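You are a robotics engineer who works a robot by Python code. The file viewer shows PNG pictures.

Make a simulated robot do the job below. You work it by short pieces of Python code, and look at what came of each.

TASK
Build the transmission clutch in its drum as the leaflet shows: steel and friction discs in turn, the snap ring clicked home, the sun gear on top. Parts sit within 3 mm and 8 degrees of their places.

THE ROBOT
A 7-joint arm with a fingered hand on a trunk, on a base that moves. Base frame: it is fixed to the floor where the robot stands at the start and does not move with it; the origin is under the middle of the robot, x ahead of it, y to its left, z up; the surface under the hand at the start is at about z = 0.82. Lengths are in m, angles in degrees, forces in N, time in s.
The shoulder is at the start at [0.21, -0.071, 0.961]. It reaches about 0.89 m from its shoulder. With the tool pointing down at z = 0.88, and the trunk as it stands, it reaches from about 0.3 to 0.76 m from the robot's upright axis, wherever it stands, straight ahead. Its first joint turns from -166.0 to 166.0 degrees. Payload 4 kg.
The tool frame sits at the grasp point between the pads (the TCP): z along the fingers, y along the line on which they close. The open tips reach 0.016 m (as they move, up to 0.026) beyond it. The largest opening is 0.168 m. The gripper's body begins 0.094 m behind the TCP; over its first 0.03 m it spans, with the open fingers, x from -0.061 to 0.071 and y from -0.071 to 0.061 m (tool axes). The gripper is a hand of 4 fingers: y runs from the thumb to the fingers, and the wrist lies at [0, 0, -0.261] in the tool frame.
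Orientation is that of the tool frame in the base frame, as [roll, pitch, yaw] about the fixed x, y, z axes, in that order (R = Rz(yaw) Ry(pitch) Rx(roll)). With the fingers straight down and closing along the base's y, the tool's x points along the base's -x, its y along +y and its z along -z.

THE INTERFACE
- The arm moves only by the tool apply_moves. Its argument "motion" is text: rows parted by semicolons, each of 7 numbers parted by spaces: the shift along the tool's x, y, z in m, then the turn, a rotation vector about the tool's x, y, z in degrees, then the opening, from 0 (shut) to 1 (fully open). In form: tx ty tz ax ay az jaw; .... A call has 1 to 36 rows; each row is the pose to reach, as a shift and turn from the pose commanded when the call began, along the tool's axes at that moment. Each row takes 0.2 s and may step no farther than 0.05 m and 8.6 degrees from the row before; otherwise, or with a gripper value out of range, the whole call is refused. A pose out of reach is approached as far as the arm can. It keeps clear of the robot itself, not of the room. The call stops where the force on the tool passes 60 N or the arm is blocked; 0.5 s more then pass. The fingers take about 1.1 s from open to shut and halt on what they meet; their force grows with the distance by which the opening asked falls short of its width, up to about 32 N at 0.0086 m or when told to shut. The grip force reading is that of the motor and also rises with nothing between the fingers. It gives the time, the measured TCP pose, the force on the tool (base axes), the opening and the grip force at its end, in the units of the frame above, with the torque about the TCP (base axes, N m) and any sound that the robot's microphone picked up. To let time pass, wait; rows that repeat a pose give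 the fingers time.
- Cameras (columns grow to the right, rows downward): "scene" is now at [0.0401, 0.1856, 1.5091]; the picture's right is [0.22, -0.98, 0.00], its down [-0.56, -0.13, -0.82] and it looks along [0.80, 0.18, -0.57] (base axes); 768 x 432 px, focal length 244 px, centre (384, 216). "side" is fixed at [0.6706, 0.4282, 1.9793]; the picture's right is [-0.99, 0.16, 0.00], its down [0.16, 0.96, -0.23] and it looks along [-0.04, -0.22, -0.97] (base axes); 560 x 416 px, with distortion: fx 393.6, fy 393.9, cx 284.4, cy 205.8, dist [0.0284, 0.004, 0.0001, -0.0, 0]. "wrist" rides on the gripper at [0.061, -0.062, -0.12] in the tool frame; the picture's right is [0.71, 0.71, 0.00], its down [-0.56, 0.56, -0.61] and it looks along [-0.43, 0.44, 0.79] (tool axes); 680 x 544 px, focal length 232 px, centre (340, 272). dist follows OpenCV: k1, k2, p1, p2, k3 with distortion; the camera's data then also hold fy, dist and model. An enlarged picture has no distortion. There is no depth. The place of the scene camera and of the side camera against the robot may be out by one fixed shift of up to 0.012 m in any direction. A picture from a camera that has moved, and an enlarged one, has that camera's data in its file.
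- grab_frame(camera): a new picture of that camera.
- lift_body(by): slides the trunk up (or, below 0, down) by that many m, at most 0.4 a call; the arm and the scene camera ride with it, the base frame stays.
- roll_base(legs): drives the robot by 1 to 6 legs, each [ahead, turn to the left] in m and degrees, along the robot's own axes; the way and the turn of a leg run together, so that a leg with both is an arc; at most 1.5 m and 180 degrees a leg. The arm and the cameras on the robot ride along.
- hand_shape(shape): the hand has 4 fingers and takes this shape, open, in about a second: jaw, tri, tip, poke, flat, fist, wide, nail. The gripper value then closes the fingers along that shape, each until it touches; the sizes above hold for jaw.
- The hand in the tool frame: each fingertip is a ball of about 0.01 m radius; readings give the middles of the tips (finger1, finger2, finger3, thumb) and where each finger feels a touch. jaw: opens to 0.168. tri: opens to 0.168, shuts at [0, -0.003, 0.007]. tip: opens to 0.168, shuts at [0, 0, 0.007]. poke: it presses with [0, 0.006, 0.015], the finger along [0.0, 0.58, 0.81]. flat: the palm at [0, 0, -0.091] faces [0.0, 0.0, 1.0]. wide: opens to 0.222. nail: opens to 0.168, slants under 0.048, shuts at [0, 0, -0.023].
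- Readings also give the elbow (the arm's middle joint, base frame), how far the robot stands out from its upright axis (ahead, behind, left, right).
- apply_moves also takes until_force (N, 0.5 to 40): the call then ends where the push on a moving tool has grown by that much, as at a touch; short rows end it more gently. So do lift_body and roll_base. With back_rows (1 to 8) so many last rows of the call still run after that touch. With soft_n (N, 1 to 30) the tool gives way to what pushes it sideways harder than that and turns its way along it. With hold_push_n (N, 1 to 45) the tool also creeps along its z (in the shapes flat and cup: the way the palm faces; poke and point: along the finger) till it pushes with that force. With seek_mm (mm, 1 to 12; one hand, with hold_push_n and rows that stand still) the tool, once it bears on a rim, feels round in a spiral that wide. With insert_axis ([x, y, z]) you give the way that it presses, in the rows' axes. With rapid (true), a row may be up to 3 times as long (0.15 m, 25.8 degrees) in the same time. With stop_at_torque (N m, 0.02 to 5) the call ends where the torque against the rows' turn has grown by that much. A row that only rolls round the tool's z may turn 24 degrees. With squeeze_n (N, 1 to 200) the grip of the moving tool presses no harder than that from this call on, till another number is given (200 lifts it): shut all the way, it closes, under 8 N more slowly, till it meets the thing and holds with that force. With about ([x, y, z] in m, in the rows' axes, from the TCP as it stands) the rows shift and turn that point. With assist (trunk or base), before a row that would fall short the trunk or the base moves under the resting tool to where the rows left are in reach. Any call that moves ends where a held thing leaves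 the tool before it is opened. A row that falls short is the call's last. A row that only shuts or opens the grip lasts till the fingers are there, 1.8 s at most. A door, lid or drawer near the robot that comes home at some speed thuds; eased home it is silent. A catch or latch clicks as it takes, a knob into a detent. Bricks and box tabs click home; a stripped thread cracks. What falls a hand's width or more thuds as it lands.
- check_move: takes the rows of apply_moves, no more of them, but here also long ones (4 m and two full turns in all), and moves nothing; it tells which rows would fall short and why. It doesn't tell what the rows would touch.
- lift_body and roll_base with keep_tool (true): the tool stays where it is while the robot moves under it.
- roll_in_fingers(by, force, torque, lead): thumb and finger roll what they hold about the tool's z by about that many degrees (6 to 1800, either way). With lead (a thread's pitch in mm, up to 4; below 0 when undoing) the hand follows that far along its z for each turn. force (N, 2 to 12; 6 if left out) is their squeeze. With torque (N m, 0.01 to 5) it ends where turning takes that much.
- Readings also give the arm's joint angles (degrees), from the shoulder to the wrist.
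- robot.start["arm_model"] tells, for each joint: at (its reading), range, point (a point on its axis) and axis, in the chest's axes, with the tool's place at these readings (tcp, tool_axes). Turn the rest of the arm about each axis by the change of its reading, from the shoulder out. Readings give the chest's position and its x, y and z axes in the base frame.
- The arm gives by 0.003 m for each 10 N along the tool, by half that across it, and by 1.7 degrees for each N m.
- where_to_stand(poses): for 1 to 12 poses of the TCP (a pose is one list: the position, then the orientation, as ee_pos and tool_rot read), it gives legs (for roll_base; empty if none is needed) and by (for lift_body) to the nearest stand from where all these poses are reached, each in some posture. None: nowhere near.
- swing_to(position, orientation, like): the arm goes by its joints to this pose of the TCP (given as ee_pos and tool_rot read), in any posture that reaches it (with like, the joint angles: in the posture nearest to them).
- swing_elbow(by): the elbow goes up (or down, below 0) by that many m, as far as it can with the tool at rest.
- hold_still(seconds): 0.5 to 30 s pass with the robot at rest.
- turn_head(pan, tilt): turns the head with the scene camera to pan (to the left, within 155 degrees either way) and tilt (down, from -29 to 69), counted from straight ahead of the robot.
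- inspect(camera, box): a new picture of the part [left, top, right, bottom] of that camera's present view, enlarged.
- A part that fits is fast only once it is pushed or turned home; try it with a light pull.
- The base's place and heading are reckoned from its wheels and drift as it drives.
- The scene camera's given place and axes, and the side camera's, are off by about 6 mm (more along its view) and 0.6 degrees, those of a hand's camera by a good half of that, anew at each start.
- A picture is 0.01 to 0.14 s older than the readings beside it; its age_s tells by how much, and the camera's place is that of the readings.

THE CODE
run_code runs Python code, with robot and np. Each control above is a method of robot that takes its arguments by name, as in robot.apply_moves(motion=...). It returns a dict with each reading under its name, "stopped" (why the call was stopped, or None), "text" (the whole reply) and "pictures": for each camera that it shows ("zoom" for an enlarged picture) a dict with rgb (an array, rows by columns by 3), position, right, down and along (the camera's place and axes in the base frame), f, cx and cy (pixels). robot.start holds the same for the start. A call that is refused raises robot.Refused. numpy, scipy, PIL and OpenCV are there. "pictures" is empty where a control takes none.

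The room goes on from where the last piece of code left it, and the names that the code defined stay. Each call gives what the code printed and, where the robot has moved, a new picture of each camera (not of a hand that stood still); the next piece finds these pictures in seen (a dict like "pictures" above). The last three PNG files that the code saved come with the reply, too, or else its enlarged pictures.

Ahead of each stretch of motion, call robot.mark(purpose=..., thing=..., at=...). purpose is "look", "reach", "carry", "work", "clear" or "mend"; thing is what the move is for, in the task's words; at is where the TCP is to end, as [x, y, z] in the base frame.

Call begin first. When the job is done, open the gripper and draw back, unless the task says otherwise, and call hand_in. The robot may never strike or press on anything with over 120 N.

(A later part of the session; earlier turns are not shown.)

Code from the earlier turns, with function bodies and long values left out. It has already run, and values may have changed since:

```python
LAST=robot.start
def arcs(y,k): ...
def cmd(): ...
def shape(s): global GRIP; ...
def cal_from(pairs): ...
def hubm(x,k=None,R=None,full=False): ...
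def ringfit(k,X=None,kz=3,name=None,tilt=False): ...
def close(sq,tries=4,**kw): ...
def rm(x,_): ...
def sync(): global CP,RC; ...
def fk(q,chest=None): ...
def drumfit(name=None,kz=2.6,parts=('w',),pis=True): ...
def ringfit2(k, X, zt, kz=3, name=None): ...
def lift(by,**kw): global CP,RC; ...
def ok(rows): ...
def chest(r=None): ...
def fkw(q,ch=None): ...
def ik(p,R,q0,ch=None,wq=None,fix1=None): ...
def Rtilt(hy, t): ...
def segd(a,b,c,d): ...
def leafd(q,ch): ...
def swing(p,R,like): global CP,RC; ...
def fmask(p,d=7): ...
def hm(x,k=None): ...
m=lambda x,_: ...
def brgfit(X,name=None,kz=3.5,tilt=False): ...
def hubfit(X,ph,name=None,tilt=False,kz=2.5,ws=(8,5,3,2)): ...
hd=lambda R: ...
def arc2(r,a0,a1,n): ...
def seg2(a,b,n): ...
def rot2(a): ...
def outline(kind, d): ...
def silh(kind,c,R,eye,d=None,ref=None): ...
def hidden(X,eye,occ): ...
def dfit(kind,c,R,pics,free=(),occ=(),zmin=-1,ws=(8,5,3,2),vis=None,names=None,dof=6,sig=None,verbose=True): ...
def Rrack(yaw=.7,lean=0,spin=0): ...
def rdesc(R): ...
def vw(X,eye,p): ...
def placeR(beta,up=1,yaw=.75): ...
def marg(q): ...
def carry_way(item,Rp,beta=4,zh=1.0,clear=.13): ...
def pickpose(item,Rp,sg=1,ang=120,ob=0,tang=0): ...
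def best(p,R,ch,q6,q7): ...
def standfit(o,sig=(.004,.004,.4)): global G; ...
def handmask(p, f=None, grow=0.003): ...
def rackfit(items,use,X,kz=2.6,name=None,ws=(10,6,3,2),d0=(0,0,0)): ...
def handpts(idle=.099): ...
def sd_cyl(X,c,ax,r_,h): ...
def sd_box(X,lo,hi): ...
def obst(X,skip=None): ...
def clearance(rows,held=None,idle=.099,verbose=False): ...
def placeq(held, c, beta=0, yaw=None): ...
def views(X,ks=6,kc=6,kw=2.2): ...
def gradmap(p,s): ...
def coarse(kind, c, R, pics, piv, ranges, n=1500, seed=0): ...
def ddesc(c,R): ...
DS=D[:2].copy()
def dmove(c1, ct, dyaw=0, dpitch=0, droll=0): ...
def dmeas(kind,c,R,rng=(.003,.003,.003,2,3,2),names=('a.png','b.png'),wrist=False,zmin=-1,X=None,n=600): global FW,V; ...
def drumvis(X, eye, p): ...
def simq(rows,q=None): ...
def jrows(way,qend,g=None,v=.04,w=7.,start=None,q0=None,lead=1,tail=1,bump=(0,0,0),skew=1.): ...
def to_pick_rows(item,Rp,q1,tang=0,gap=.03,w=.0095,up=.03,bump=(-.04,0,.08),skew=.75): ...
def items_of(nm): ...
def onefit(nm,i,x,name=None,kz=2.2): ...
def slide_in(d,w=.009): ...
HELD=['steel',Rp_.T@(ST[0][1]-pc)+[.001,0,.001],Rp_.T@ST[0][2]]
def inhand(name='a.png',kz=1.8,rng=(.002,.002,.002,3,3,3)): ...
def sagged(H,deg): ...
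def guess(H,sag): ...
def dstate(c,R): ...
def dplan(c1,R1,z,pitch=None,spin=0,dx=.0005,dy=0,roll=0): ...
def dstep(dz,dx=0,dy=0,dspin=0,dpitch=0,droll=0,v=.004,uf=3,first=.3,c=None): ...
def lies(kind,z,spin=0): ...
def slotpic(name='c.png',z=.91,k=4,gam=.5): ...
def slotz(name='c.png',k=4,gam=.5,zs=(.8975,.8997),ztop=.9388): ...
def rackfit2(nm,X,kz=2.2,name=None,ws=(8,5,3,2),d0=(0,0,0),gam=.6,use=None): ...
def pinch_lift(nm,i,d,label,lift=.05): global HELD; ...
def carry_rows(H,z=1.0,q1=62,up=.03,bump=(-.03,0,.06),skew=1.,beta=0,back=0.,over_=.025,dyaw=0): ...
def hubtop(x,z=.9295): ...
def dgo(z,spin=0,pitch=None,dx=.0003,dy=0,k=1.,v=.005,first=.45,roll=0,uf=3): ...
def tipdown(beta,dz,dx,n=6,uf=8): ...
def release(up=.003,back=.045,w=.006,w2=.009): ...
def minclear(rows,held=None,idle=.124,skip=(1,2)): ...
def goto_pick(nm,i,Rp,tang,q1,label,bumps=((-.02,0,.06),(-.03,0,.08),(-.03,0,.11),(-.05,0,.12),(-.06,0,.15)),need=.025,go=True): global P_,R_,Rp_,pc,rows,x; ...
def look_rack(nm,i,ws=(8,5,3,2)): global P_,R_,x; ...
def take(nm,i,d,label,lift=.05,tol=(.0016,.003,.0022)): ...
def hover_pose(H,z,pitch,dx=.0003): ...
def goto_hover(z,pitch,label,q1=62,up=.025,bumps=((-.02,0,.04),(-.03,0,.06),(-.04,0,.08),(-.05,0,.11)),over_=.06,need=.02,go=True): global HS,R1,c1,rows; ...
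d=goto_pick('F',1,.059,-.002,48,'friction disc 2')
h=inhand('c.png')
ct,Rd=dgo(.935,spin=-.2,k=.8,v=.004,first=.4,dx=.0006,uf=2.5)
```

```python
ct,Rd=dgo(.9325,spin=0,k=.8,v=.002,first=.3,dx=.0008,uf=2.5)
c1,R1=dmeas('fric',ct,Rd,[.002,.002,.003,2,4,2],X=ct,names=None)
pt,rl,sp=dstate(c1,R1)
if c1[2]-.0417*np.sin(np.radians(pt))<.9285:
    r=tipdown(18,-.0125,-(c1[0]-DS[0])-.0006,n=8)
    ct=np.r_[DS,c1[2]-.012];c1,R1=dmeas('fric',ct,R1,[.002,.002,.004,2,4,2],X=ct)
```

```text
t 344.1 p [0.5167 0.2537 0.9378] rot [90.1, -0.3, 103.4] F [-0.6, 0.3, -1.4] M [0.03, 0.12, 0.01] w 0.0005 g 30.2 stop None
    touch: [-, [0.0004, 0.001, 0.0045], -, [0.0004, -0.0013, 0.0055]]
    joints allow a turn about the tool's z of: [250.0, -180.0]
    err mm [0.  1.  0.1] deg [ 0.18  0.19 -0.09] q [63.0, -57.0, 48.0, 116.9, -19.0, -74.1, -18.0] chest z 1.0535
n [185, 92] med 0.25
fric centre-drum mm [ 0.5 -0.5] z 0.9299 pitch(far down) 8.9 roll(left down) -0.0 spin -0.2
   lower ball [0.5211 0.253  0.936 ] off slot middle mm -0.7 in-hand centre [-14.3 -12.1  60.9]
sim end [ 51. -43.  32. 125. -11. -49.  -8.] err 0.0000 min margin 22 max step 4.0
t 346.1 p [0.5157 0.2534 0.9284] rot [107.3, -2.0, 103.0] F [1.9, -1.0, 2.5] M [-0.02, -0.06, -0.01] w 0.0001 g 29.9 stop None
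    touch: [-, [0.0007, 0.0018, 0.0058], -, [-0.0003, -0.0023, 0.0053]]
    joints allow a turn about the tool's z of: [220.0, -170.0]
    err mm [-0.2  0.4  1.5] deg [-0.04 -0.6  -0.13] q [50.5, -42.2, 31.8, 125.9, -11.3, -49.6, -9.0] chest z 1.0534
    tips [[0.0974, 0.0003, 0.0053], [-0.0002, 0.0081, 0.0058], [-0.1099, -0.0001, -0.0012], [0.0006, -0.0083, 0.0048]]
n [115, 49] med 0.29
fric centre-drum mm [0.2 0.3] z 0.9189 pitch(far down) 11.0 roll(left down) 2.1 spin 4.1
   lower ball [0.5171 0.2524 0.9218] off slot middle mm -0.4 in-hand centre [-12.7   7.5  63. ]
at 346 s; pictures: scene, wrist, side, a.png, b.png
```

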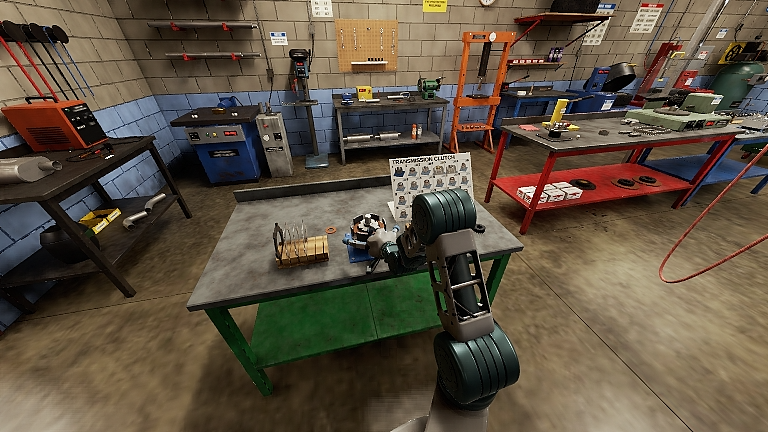

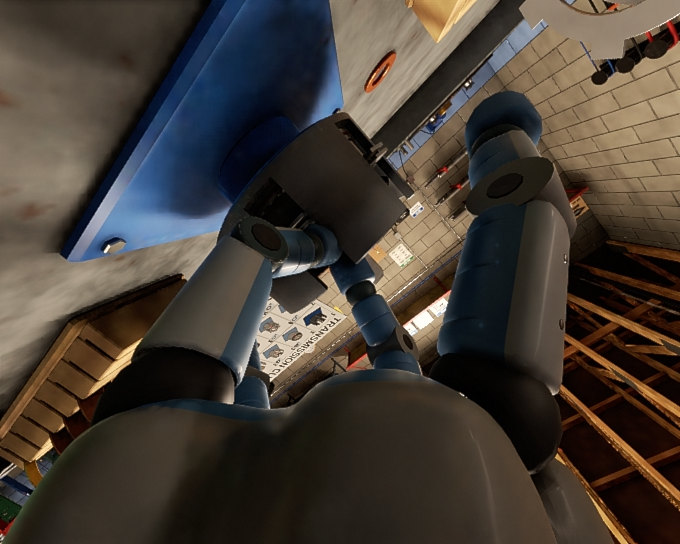

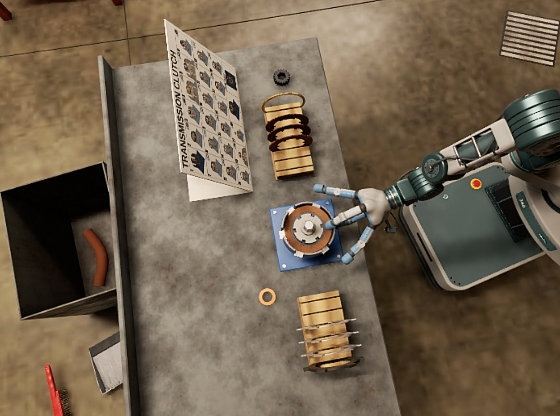

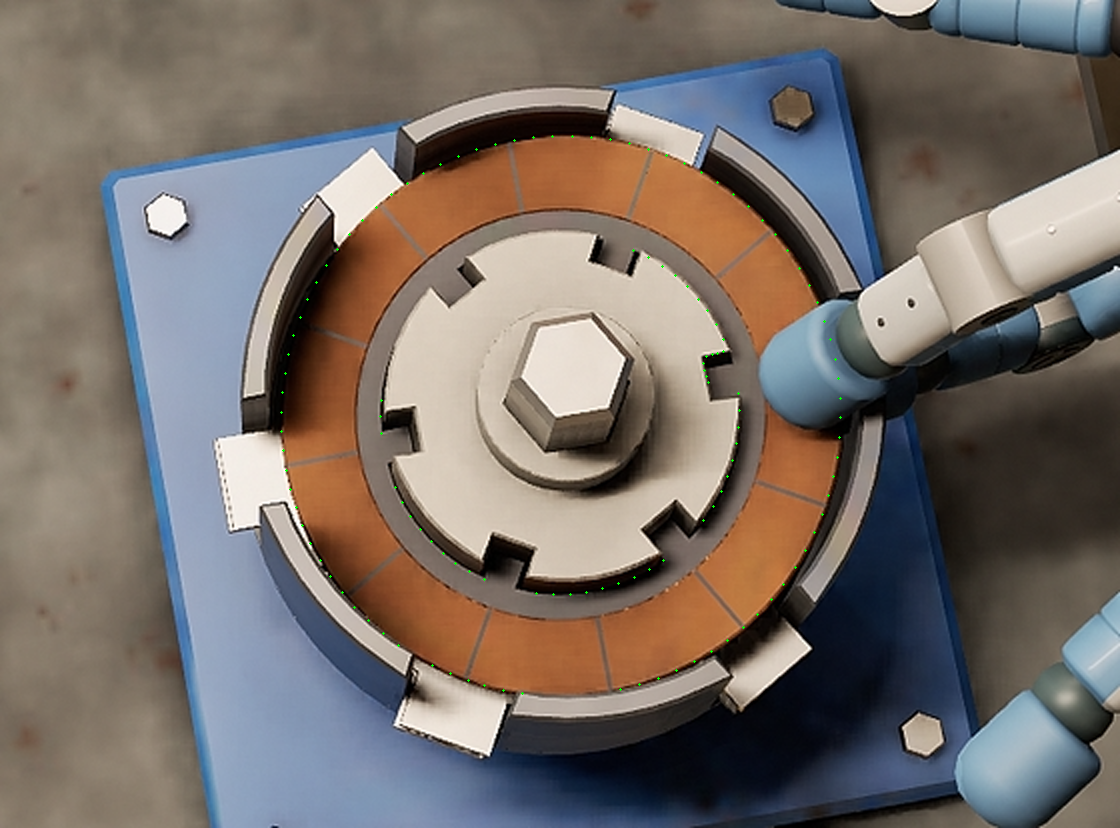

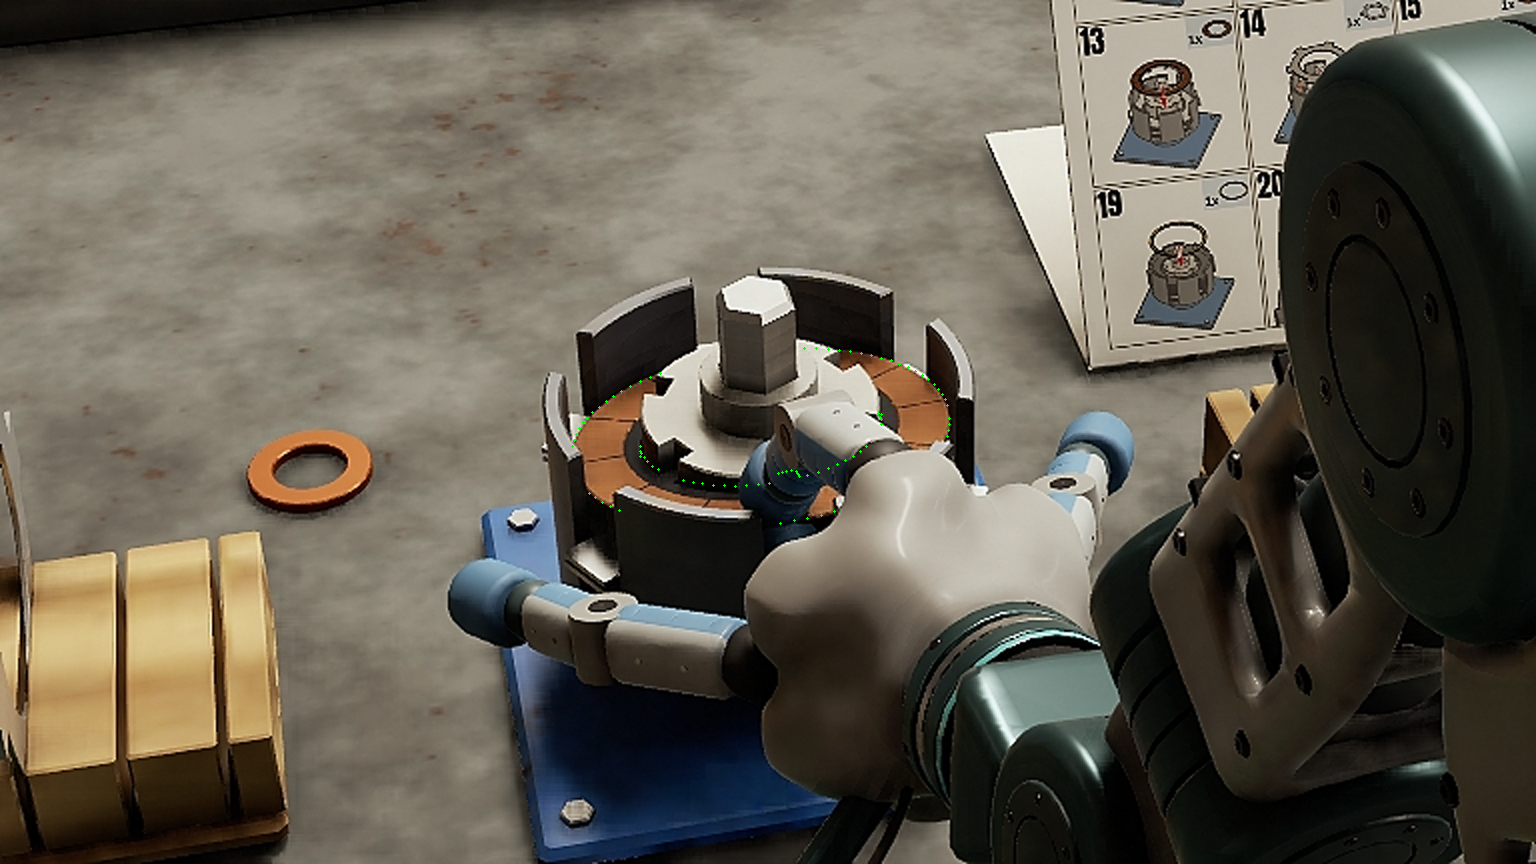

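```python
r=release(up=.004)
c1,R1=lies('fric',.9055);slotpic()
```

```text
t 348.4 p [0.4716 0.2463 0.931 ] rot [107.9, -2.1, 102.9] F [-0.3, -1.0, -0.4] M [-0.03, 0.02, 0.0] w 0.01 g 0.1 stop None
    joints allow a turn about the tool's z of: [230.0, -170.0]
    err mm [ 0.3 -0.5 -0.3] deg [-0.06  0.15 -0.17] q [52.9, -44.9, 26.6, 135.7, -11.9, -53.7, -9.7] chest z 1.0534
    tips [[0.1231, -0.0006, -0.0119], [-0.0003, 0.0143, 0.0058], [-0.1245, -0.0006, -0.0114], [0.0005, -0.013, 0.0061]]
n [80, 34] med 0.27
fric centre-drum mm [-0.1  0.4] z 0.9051 pitch(far down) 0.5 roll(left down) -0.3 spin 0.8
   lower ball [0.4712 0.2462 0.9198] off slot middle mm 3.8 in-hand centre [-16.8   6.1 111.5]
at 348 s; pictures: scene, wrist, side, a.png, b.png, c.png
```

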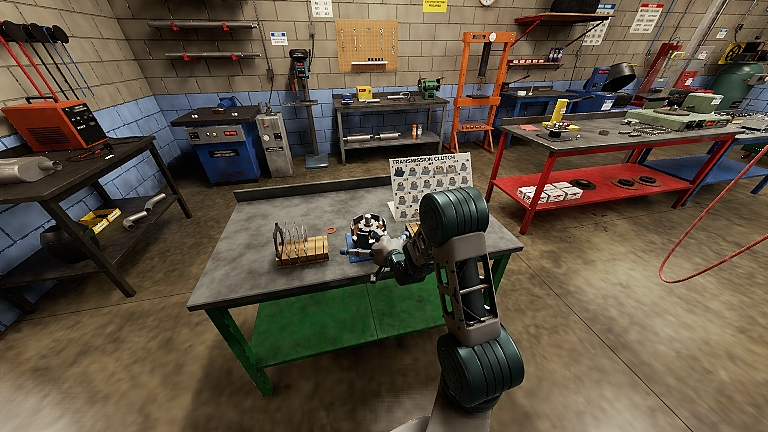

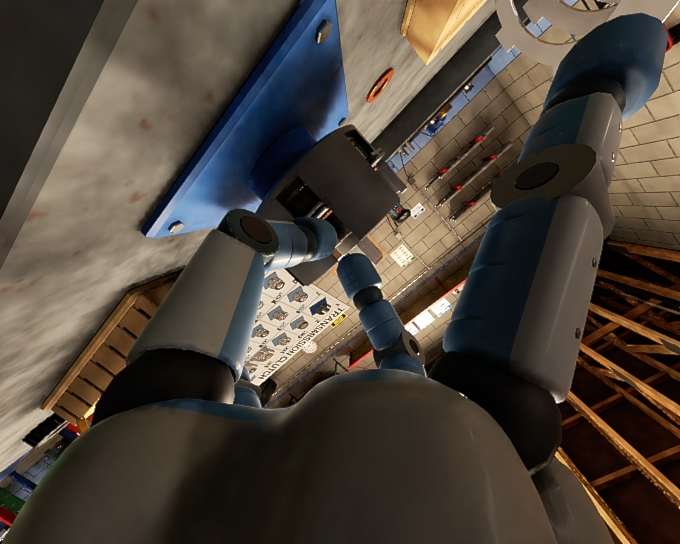

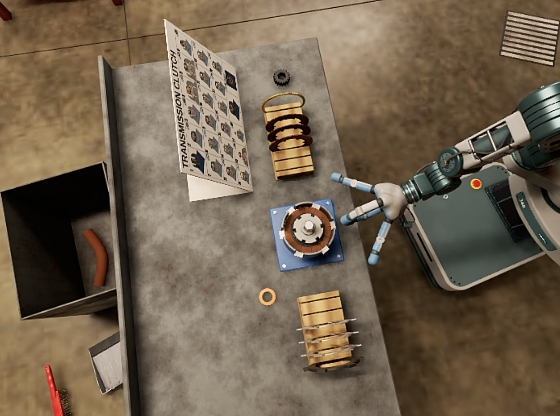

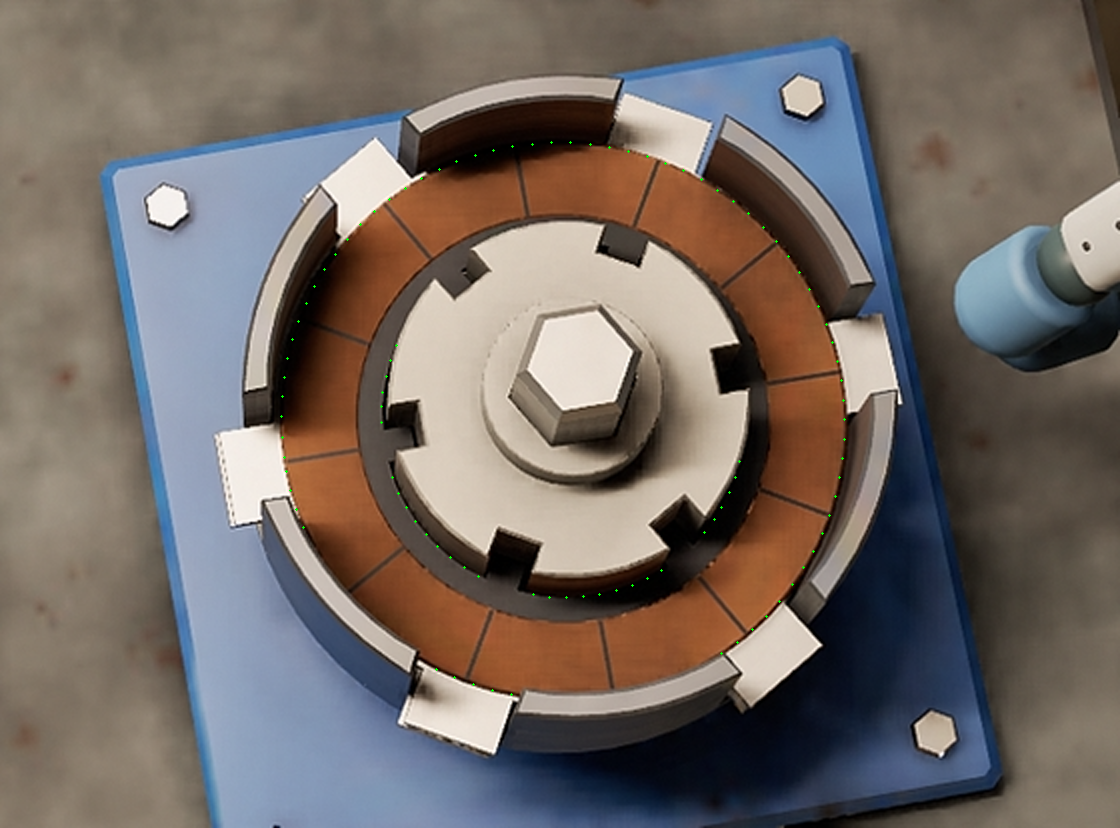

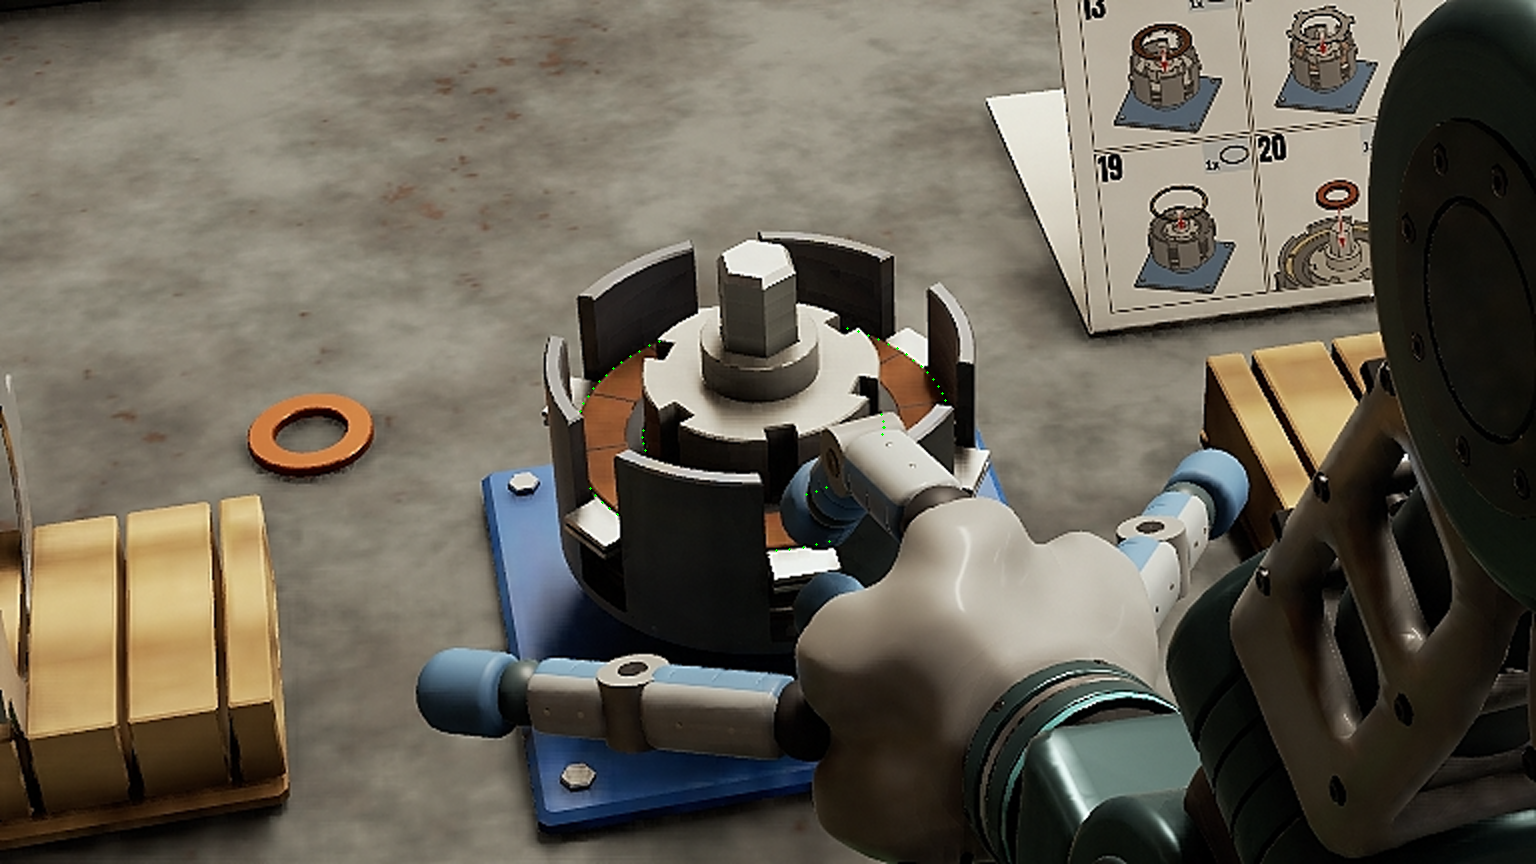

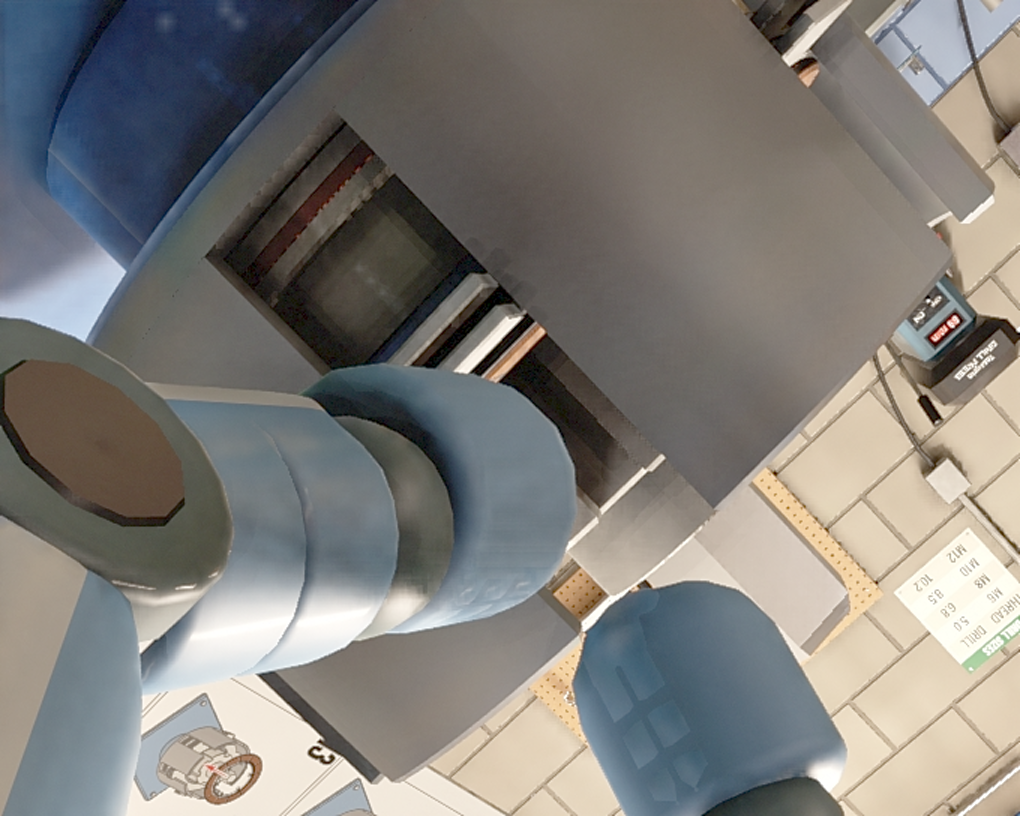

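```python
hover_pose.__defaults__=(-.0015,)
d=goto_pick('S',2,.070,-.0003,-5,'steel disc 3')
r=None
if d is not None and abs(d[0])<.006 and abs(d[1])<.005 and abs(d[2]-.03)<.006:
    r=take('S',2,d,'steel disc 3',.055,tol=(.002,.003,.003))
    if r: goto_hover(.965,10,'steel disc 3',go=False)
```

```text
bump (-0.03, 0, 0.08) min clearance 0.041 18
sim end [  3. -24.  25.  89.  24.  29. 105.] err 0.0000 min margin 9 max step 11.0
t 352.5 p [0.5201 0.5035 0.9941] rot [180.0, -39.7, 1.6] F [0.2, -0.1, -0.3] M [-0.04, -0.03, 0.01] w 0.0101 g 0.0 stop None
    joints allow a turn about the tool's z of: [70.0, -270.0]
    err mm [ 0.1  0.7 -0.5] deg [-0.    0.3  -0.06] q [0.8, -21.9, 24.9, 89.0, 24.2, 29.3, 104.9] chest z 1.0536
n [372] med 0.52
rack shift mm [ 2.3 -3.   3.4] tcp(cam) [0.5192 0.5028 0.9939]
target in tool mm [ 1.2  0.9 28.1]
t 354.1 p [0.537  0.5019 0.9737] rot [179.8, -39.8, 1.9] F [0.3, 0.1, -0.2] M [-0.01, -0.01, 0.02] w 0.0101 g 0.1 stop None
    joints allow a turn about the tool's z of: [70.0, -270.0]
    err mm [-1.1 -0.9  0.4] deg [-0.1  -0.17  0.17] q [1.1, -20.7, 29.4, 86.2, 22.7, 27.3, 104.9] chest z 1.0536
    tips [[0.1234, 0.0002, -0.0132], [-0.0003, 0.0143, 0.0058], [-0.1245, -0.0006, -0.0114], [-0.0004, -0.0141, 0.0057]]
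n [341] med 0.59
rack shift mm [ 3.2 -2.6  3.2] tcp(cam) [0.5374 0.5023 0.9738]
target in tool mm [ 0.5 -0.2  1.7]
t 355.9 p [0.5374 0.5021 0.9732] rot [179.8, -39.8, 1.9] F [0.4, 0.8, -0.2] M [0.0, -0.01, 0.0] w 0.0006 g 30.2 stop None
    mean force: [0.02, -0.02, -0.06]
    touch: [-, [-0.0003, 0.0005, 0.0066], -, [-0.0003, -0.0011, 0.0048]]
    joints allow a turn about the tool's z of: [70.0, -270.0]
    err mm [-0.4 -0.5 -0.2] deg [-0.07 -0.13  0.13] q [1.1, -20.7, 29.5, 86.2, 22.6, 27.3, 104.9] chest z 1.0535
    tips [[0.1054, 0.0, 0.0012], [0.0005, 0.0067, 0.0057], [-0.1051, -0.0002, 0.0004], [-0.0001, -0.0069, 0.0047]]
held centre [-11.4  -0.   77.1]
t 357.6 p [0.5377 0.5035 1.0295] rot [179.9, -39.7, 2.0] F [-0.7, 0.3, -0.9] M [-0.03, 0.08, 0.0] w 0.0007 g 30.2 stop None
    touch: [-, [0.0, 0.0013, 0.006], -, [-0.0006, -0.0011, 0.004]]
    joints allow a turn about the tool's z of: [70.0, -270.0]
    err mm [-0.   1.   1.2] deg [0.02 0.01 0.26] q [-0.5, -18.9, 26.5, 79.2, 24.9, 36.5, 100.1] chest z 1.0535
    tips [[0.097, 0.0001, 0.0051], [0.0005, 0.0067, 0.0057], [-0.0982, 0.0002, 0.0049], [-0.0001, -0.0069, 0.0047]]
bump (-0.02, 0, 0.04) min clearance 0.02 24
sim end [ 70. -64.  46. 117. -21. -76. -21.] err 0.0000 min margin 22 max step 8.0
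at 358 s; pictures: scene, wrist, side, a.png
```

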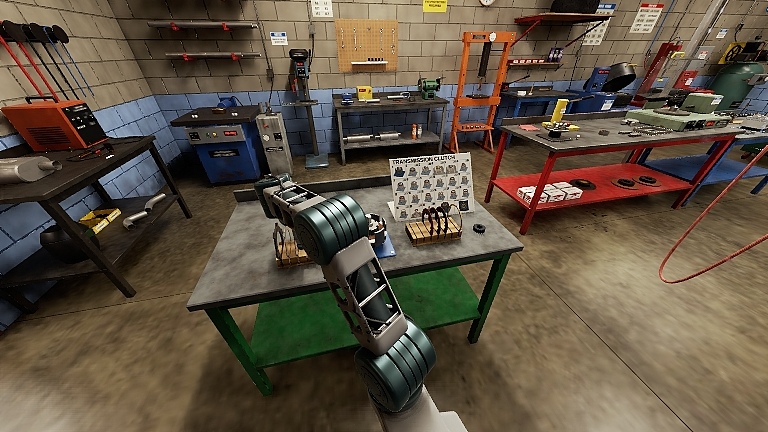

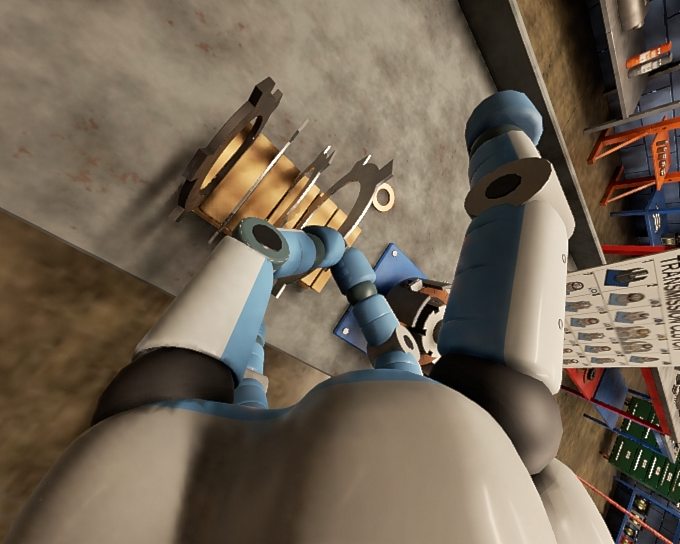

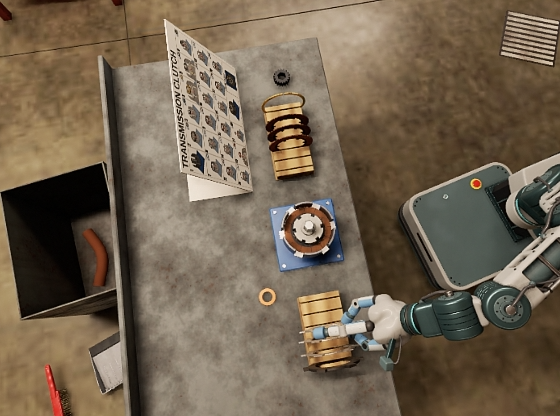

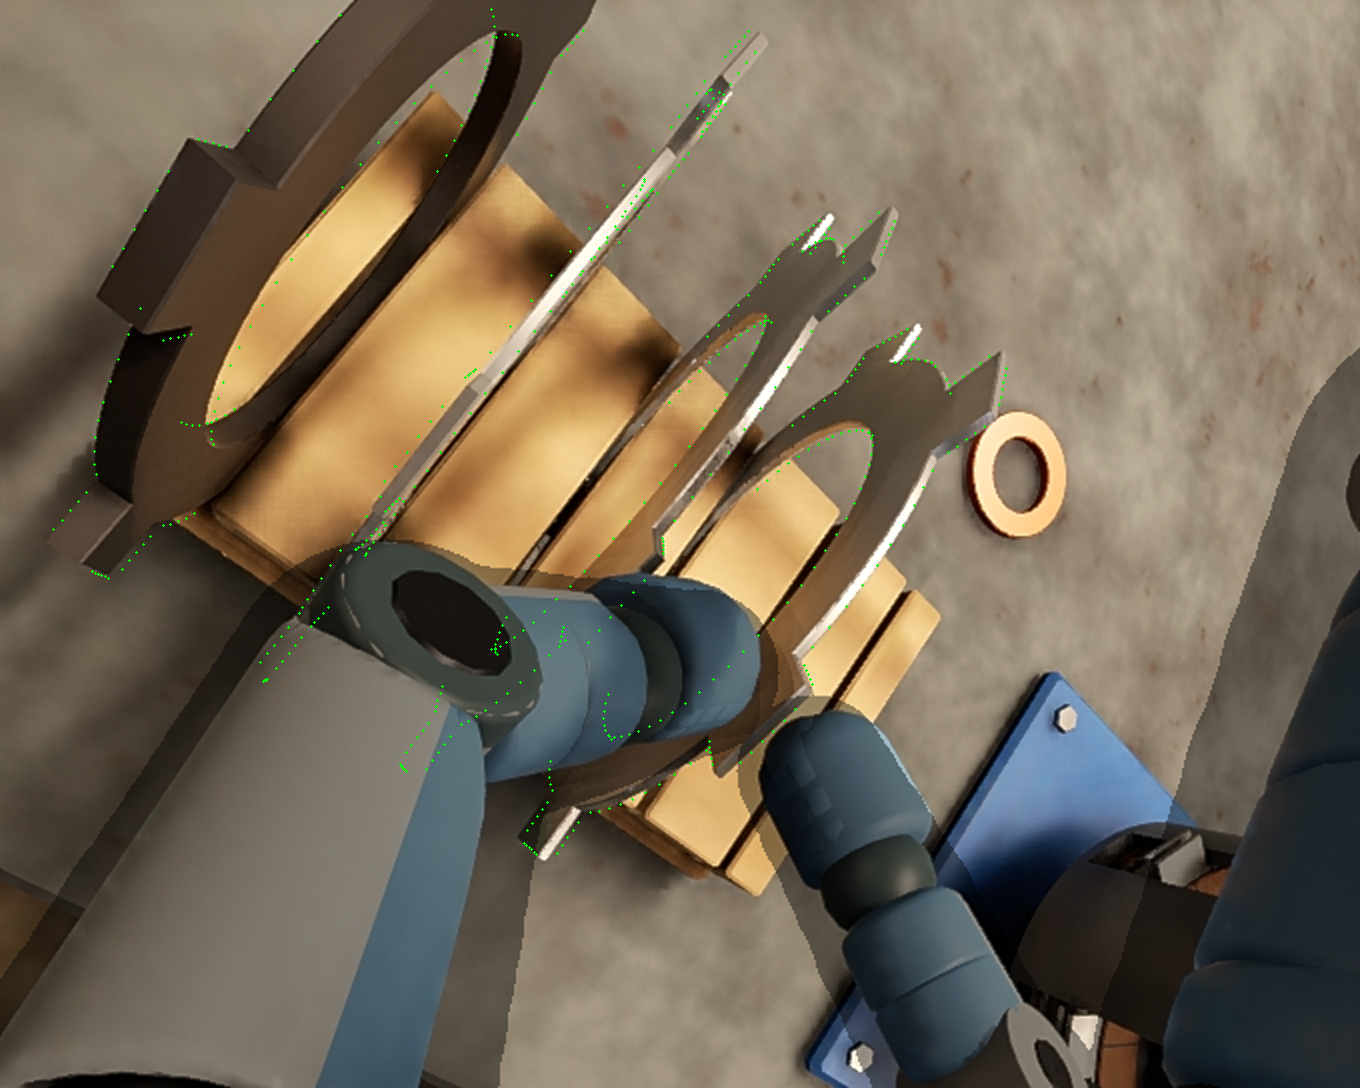

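```python
goto_hover(.965,10,'steel disc 3',need=.028)
pt,rl,sp=dstate(c1,R1)
if abs(c1[:2]-DS).max()<.007 and abs(sp)<4 and 6<pt<14 and c1[2]>.958:
    ct,Rd=dgo(.942,spin=0,k=.8,v=.004,first=.35)
    c1,R1=dmeas('steel',ct,Rd,[.003,.003,.004,3,5,2],X=ct)
```

```text
bump (-0.03, 0, 0.06) min clearance 0.035 24
sim end [ 70. -64.  46. 117. -22. -76. -22.] err 0.0000 min margin 21 max step 8.0
t 363.0 p [0.5003 0.2489 0.9743] rot [85.2, 0.9, 103.9] F [-0.7, 0.0, -0.6] M [0.0, 0.12, -0.02] w 0.0007 g 30.6 stop None
    touch: [-, [-0.0001, 0.0023, 0.004], -, [0.0, -0.0014, 0.0058]]
    joints allow a turn about the tool's z of: [250.0, -250.0]
    err mm [-1.2 -0.4 -0.1] deg [ 0.2  -0.18  0.13] q [70.3, -64.0, 46.2, 116.8, -25.8, -76.3, -25.6] chest z 1.0531
n [210, 179] med 0.44
steel centre-drum mm [-1.5 -1. ] z 0.9610 pitch(far down) 12.1 roll(left down) 1.2 spin -0.1
   lower ball [0.5054 0.2491 0.9714] off slot middle mm -1.0 in-hand centre [-14.3 -22.   74.4]
t 364.4 p [0.5047 0.2482 0.9542] rot [85.0, 0.3, 103.9] F [0.5, 0.2, -1.7] M [0.04, 0.11, 0.01] w 0.0007 g 29.6 stop None
    touch: [-, [-0.0003, 0.002, 0.0042], -, [0.0002, -0.0014, 0.0062]]
    joints allow a turn about the tool's z of: [250.0, -250.0]
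    err mm [ 2.  -1.4 -1.1] deg [-0.19 -0.2   0.03] q [72.6, -66.7, 51.2, 112.6, -26.1, -77.6, -25.3] chest z 1.0531
n [205, 149] med 0.45
steel centre-drum mm [ 1.3 -0.5] z 0.9423 pitch(far down) 12.7 roll(left down) 0.3 spin 0.5
   lower ball [0.5076 0.2503 0.9517] off slot middle mm -0.4 in-hand centre [-15.2 -21.3  74.8]
at 364 s; pictures: scene, wrist, side, a.png, b.png
```

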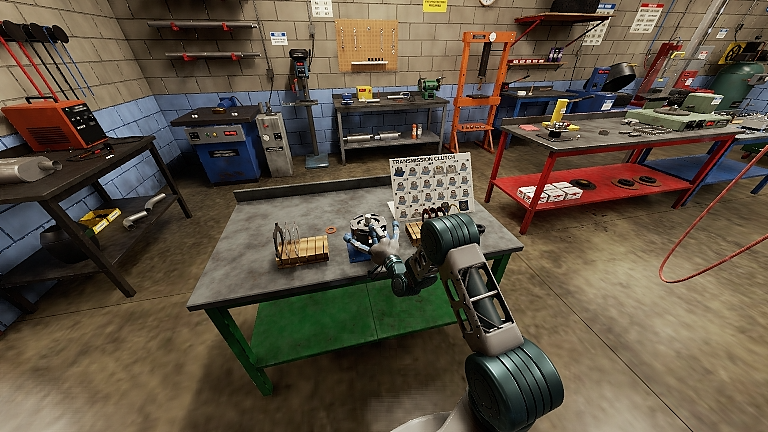

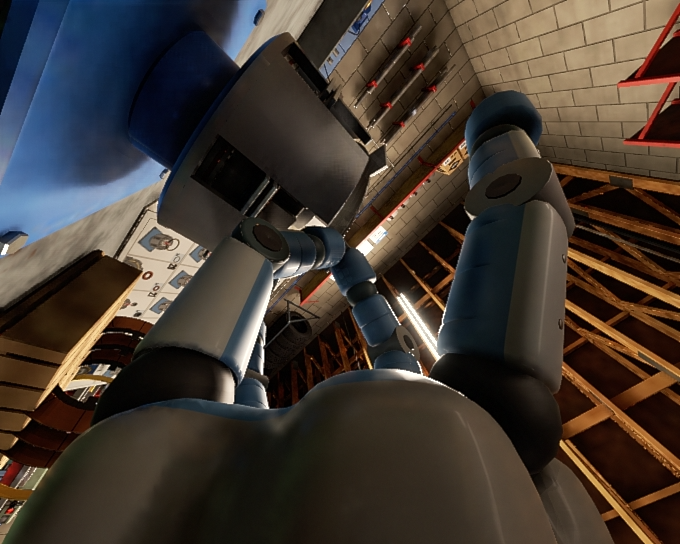

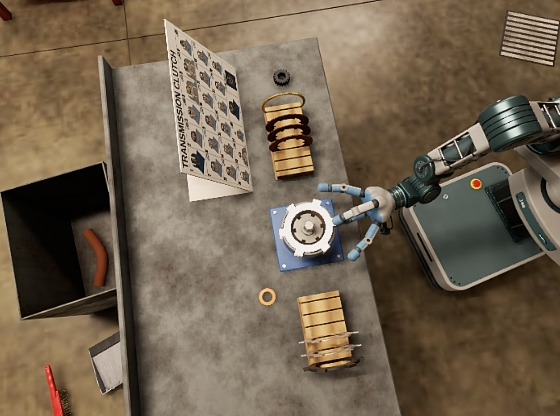

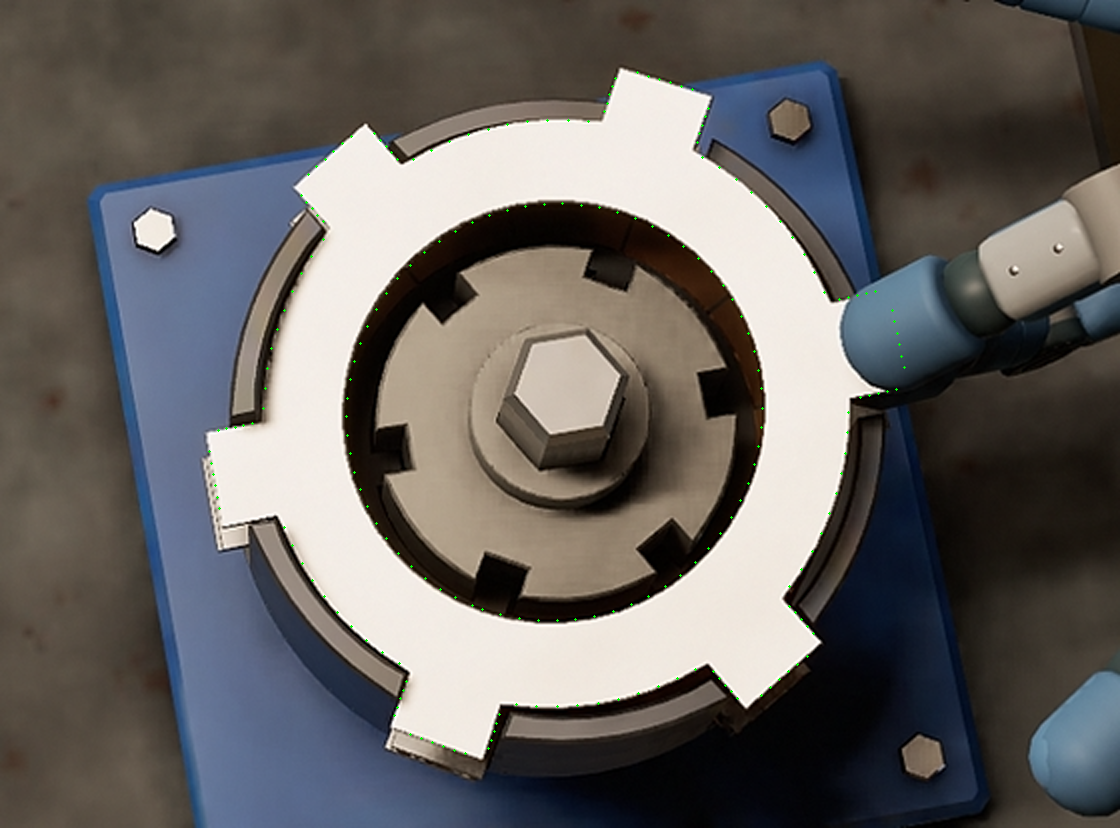

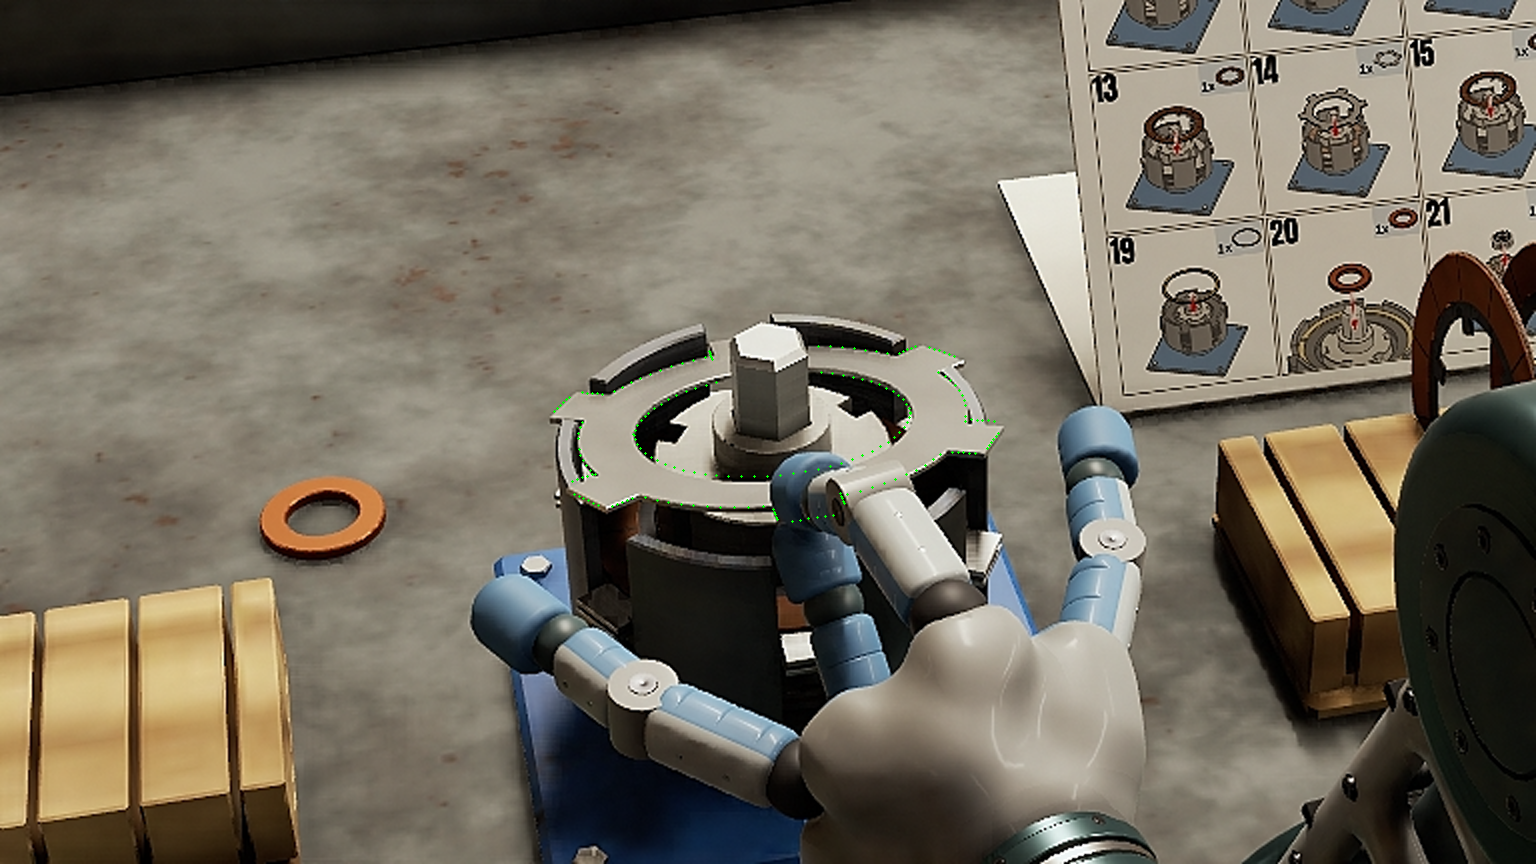

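```python
def steel_down(ztab,zlie,dx=0,k=.75):
    global c1,R1
    pt,rl,sp=dstate(c1,R1);zb=c1[2]+.070*np.sin(np.radians(pt))-.0065
    ct,Rd=dgo(c1[2]-(zb-(ztab+.0225)),spin=0,k=k,v=.004,first=.25,dx=dx)
    c1,R1=dmeas('steel',ct,Rd,[.003,.003,.004,3,5,2],X=ct,names=('a.png',));pt,rl,sp=dstate(c1,R1)
    if c1[2]<zlie+.0165 and abs(rl)<2 and pt<13:
        release(up=.003,back=.035);c1,R1=lies('steel',zlie);slotpic()
steel_down(.9044,.9082)
```

```text
t 366.5 p [0.5025 0.25   0.9298] rot [85.1, 0.2, 103.5] F [-1.2, -0.5, 0.0] M [0.02, 0.08, -0.02] w 0.0007 g 29.8 stop None
    touch: [-, [-0.0008, 0.0025, 0.0041], -, [0.0003, -0.0013, 0.0058]]
    joints allow a turn about the tool's z of: [250.0, -250.0]
    err mm [ 0.4 -0.2 -1. ] deg [-0.06 -0.03 -0.03] q [73.2, -67.9, 55.8, 110.1, -25.7, -79.9, -25.2] chest z 1.0531
n [170, 92] med 0.46
steel centre-drum mm [-0.1  0.3] z 0.9198 pitch(far down) 10.5 roll(left down) 0.1 spin 0.5
   lower ball [0.5089 0.2513 0.9276] off slot middle mm 0.3 in-hand centre [-14.4 -20.2  72.6]
t 368.7 p [0.4695 0.2455 0.9336] rot [85.0, 0.2, 103.3] F [-0.8, 0.9, -0.5] M [0.02, -0.03, -0.01] w 0.0089 g 0.0 stop None
    joints allow a turn about the tool's z of: [250.0, -220.0]
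    err mm [2.  0.  0.1] deg [-0.03 -0.12 -0.22] q [79.5, -75.5, 54.1, 114.6, -25.5, -83.0, -25.3] chest z 1.0531
    tips [[0.1225, 0.0002, -0.0101], [0.0005, 0.0127, 0.0057], [-0.1233, 0.0002, -0.0121], [0.0001, -0.0139, 0.0074]]
n [175, 84] med 0.45
steel centre-drum mm [-0.5  0.6] z 0.9082 pitch(far down) 0.5 roll(left down) -0.0 spin -0.2
   lower ball [0.4754 0.2475 0.9241] off slot middle mm 3.9 in-hand centre [-17.1 -38.7 106.9]
at 369 s; pictures: scene, wrist, side, a.png, b.png, c.png
```

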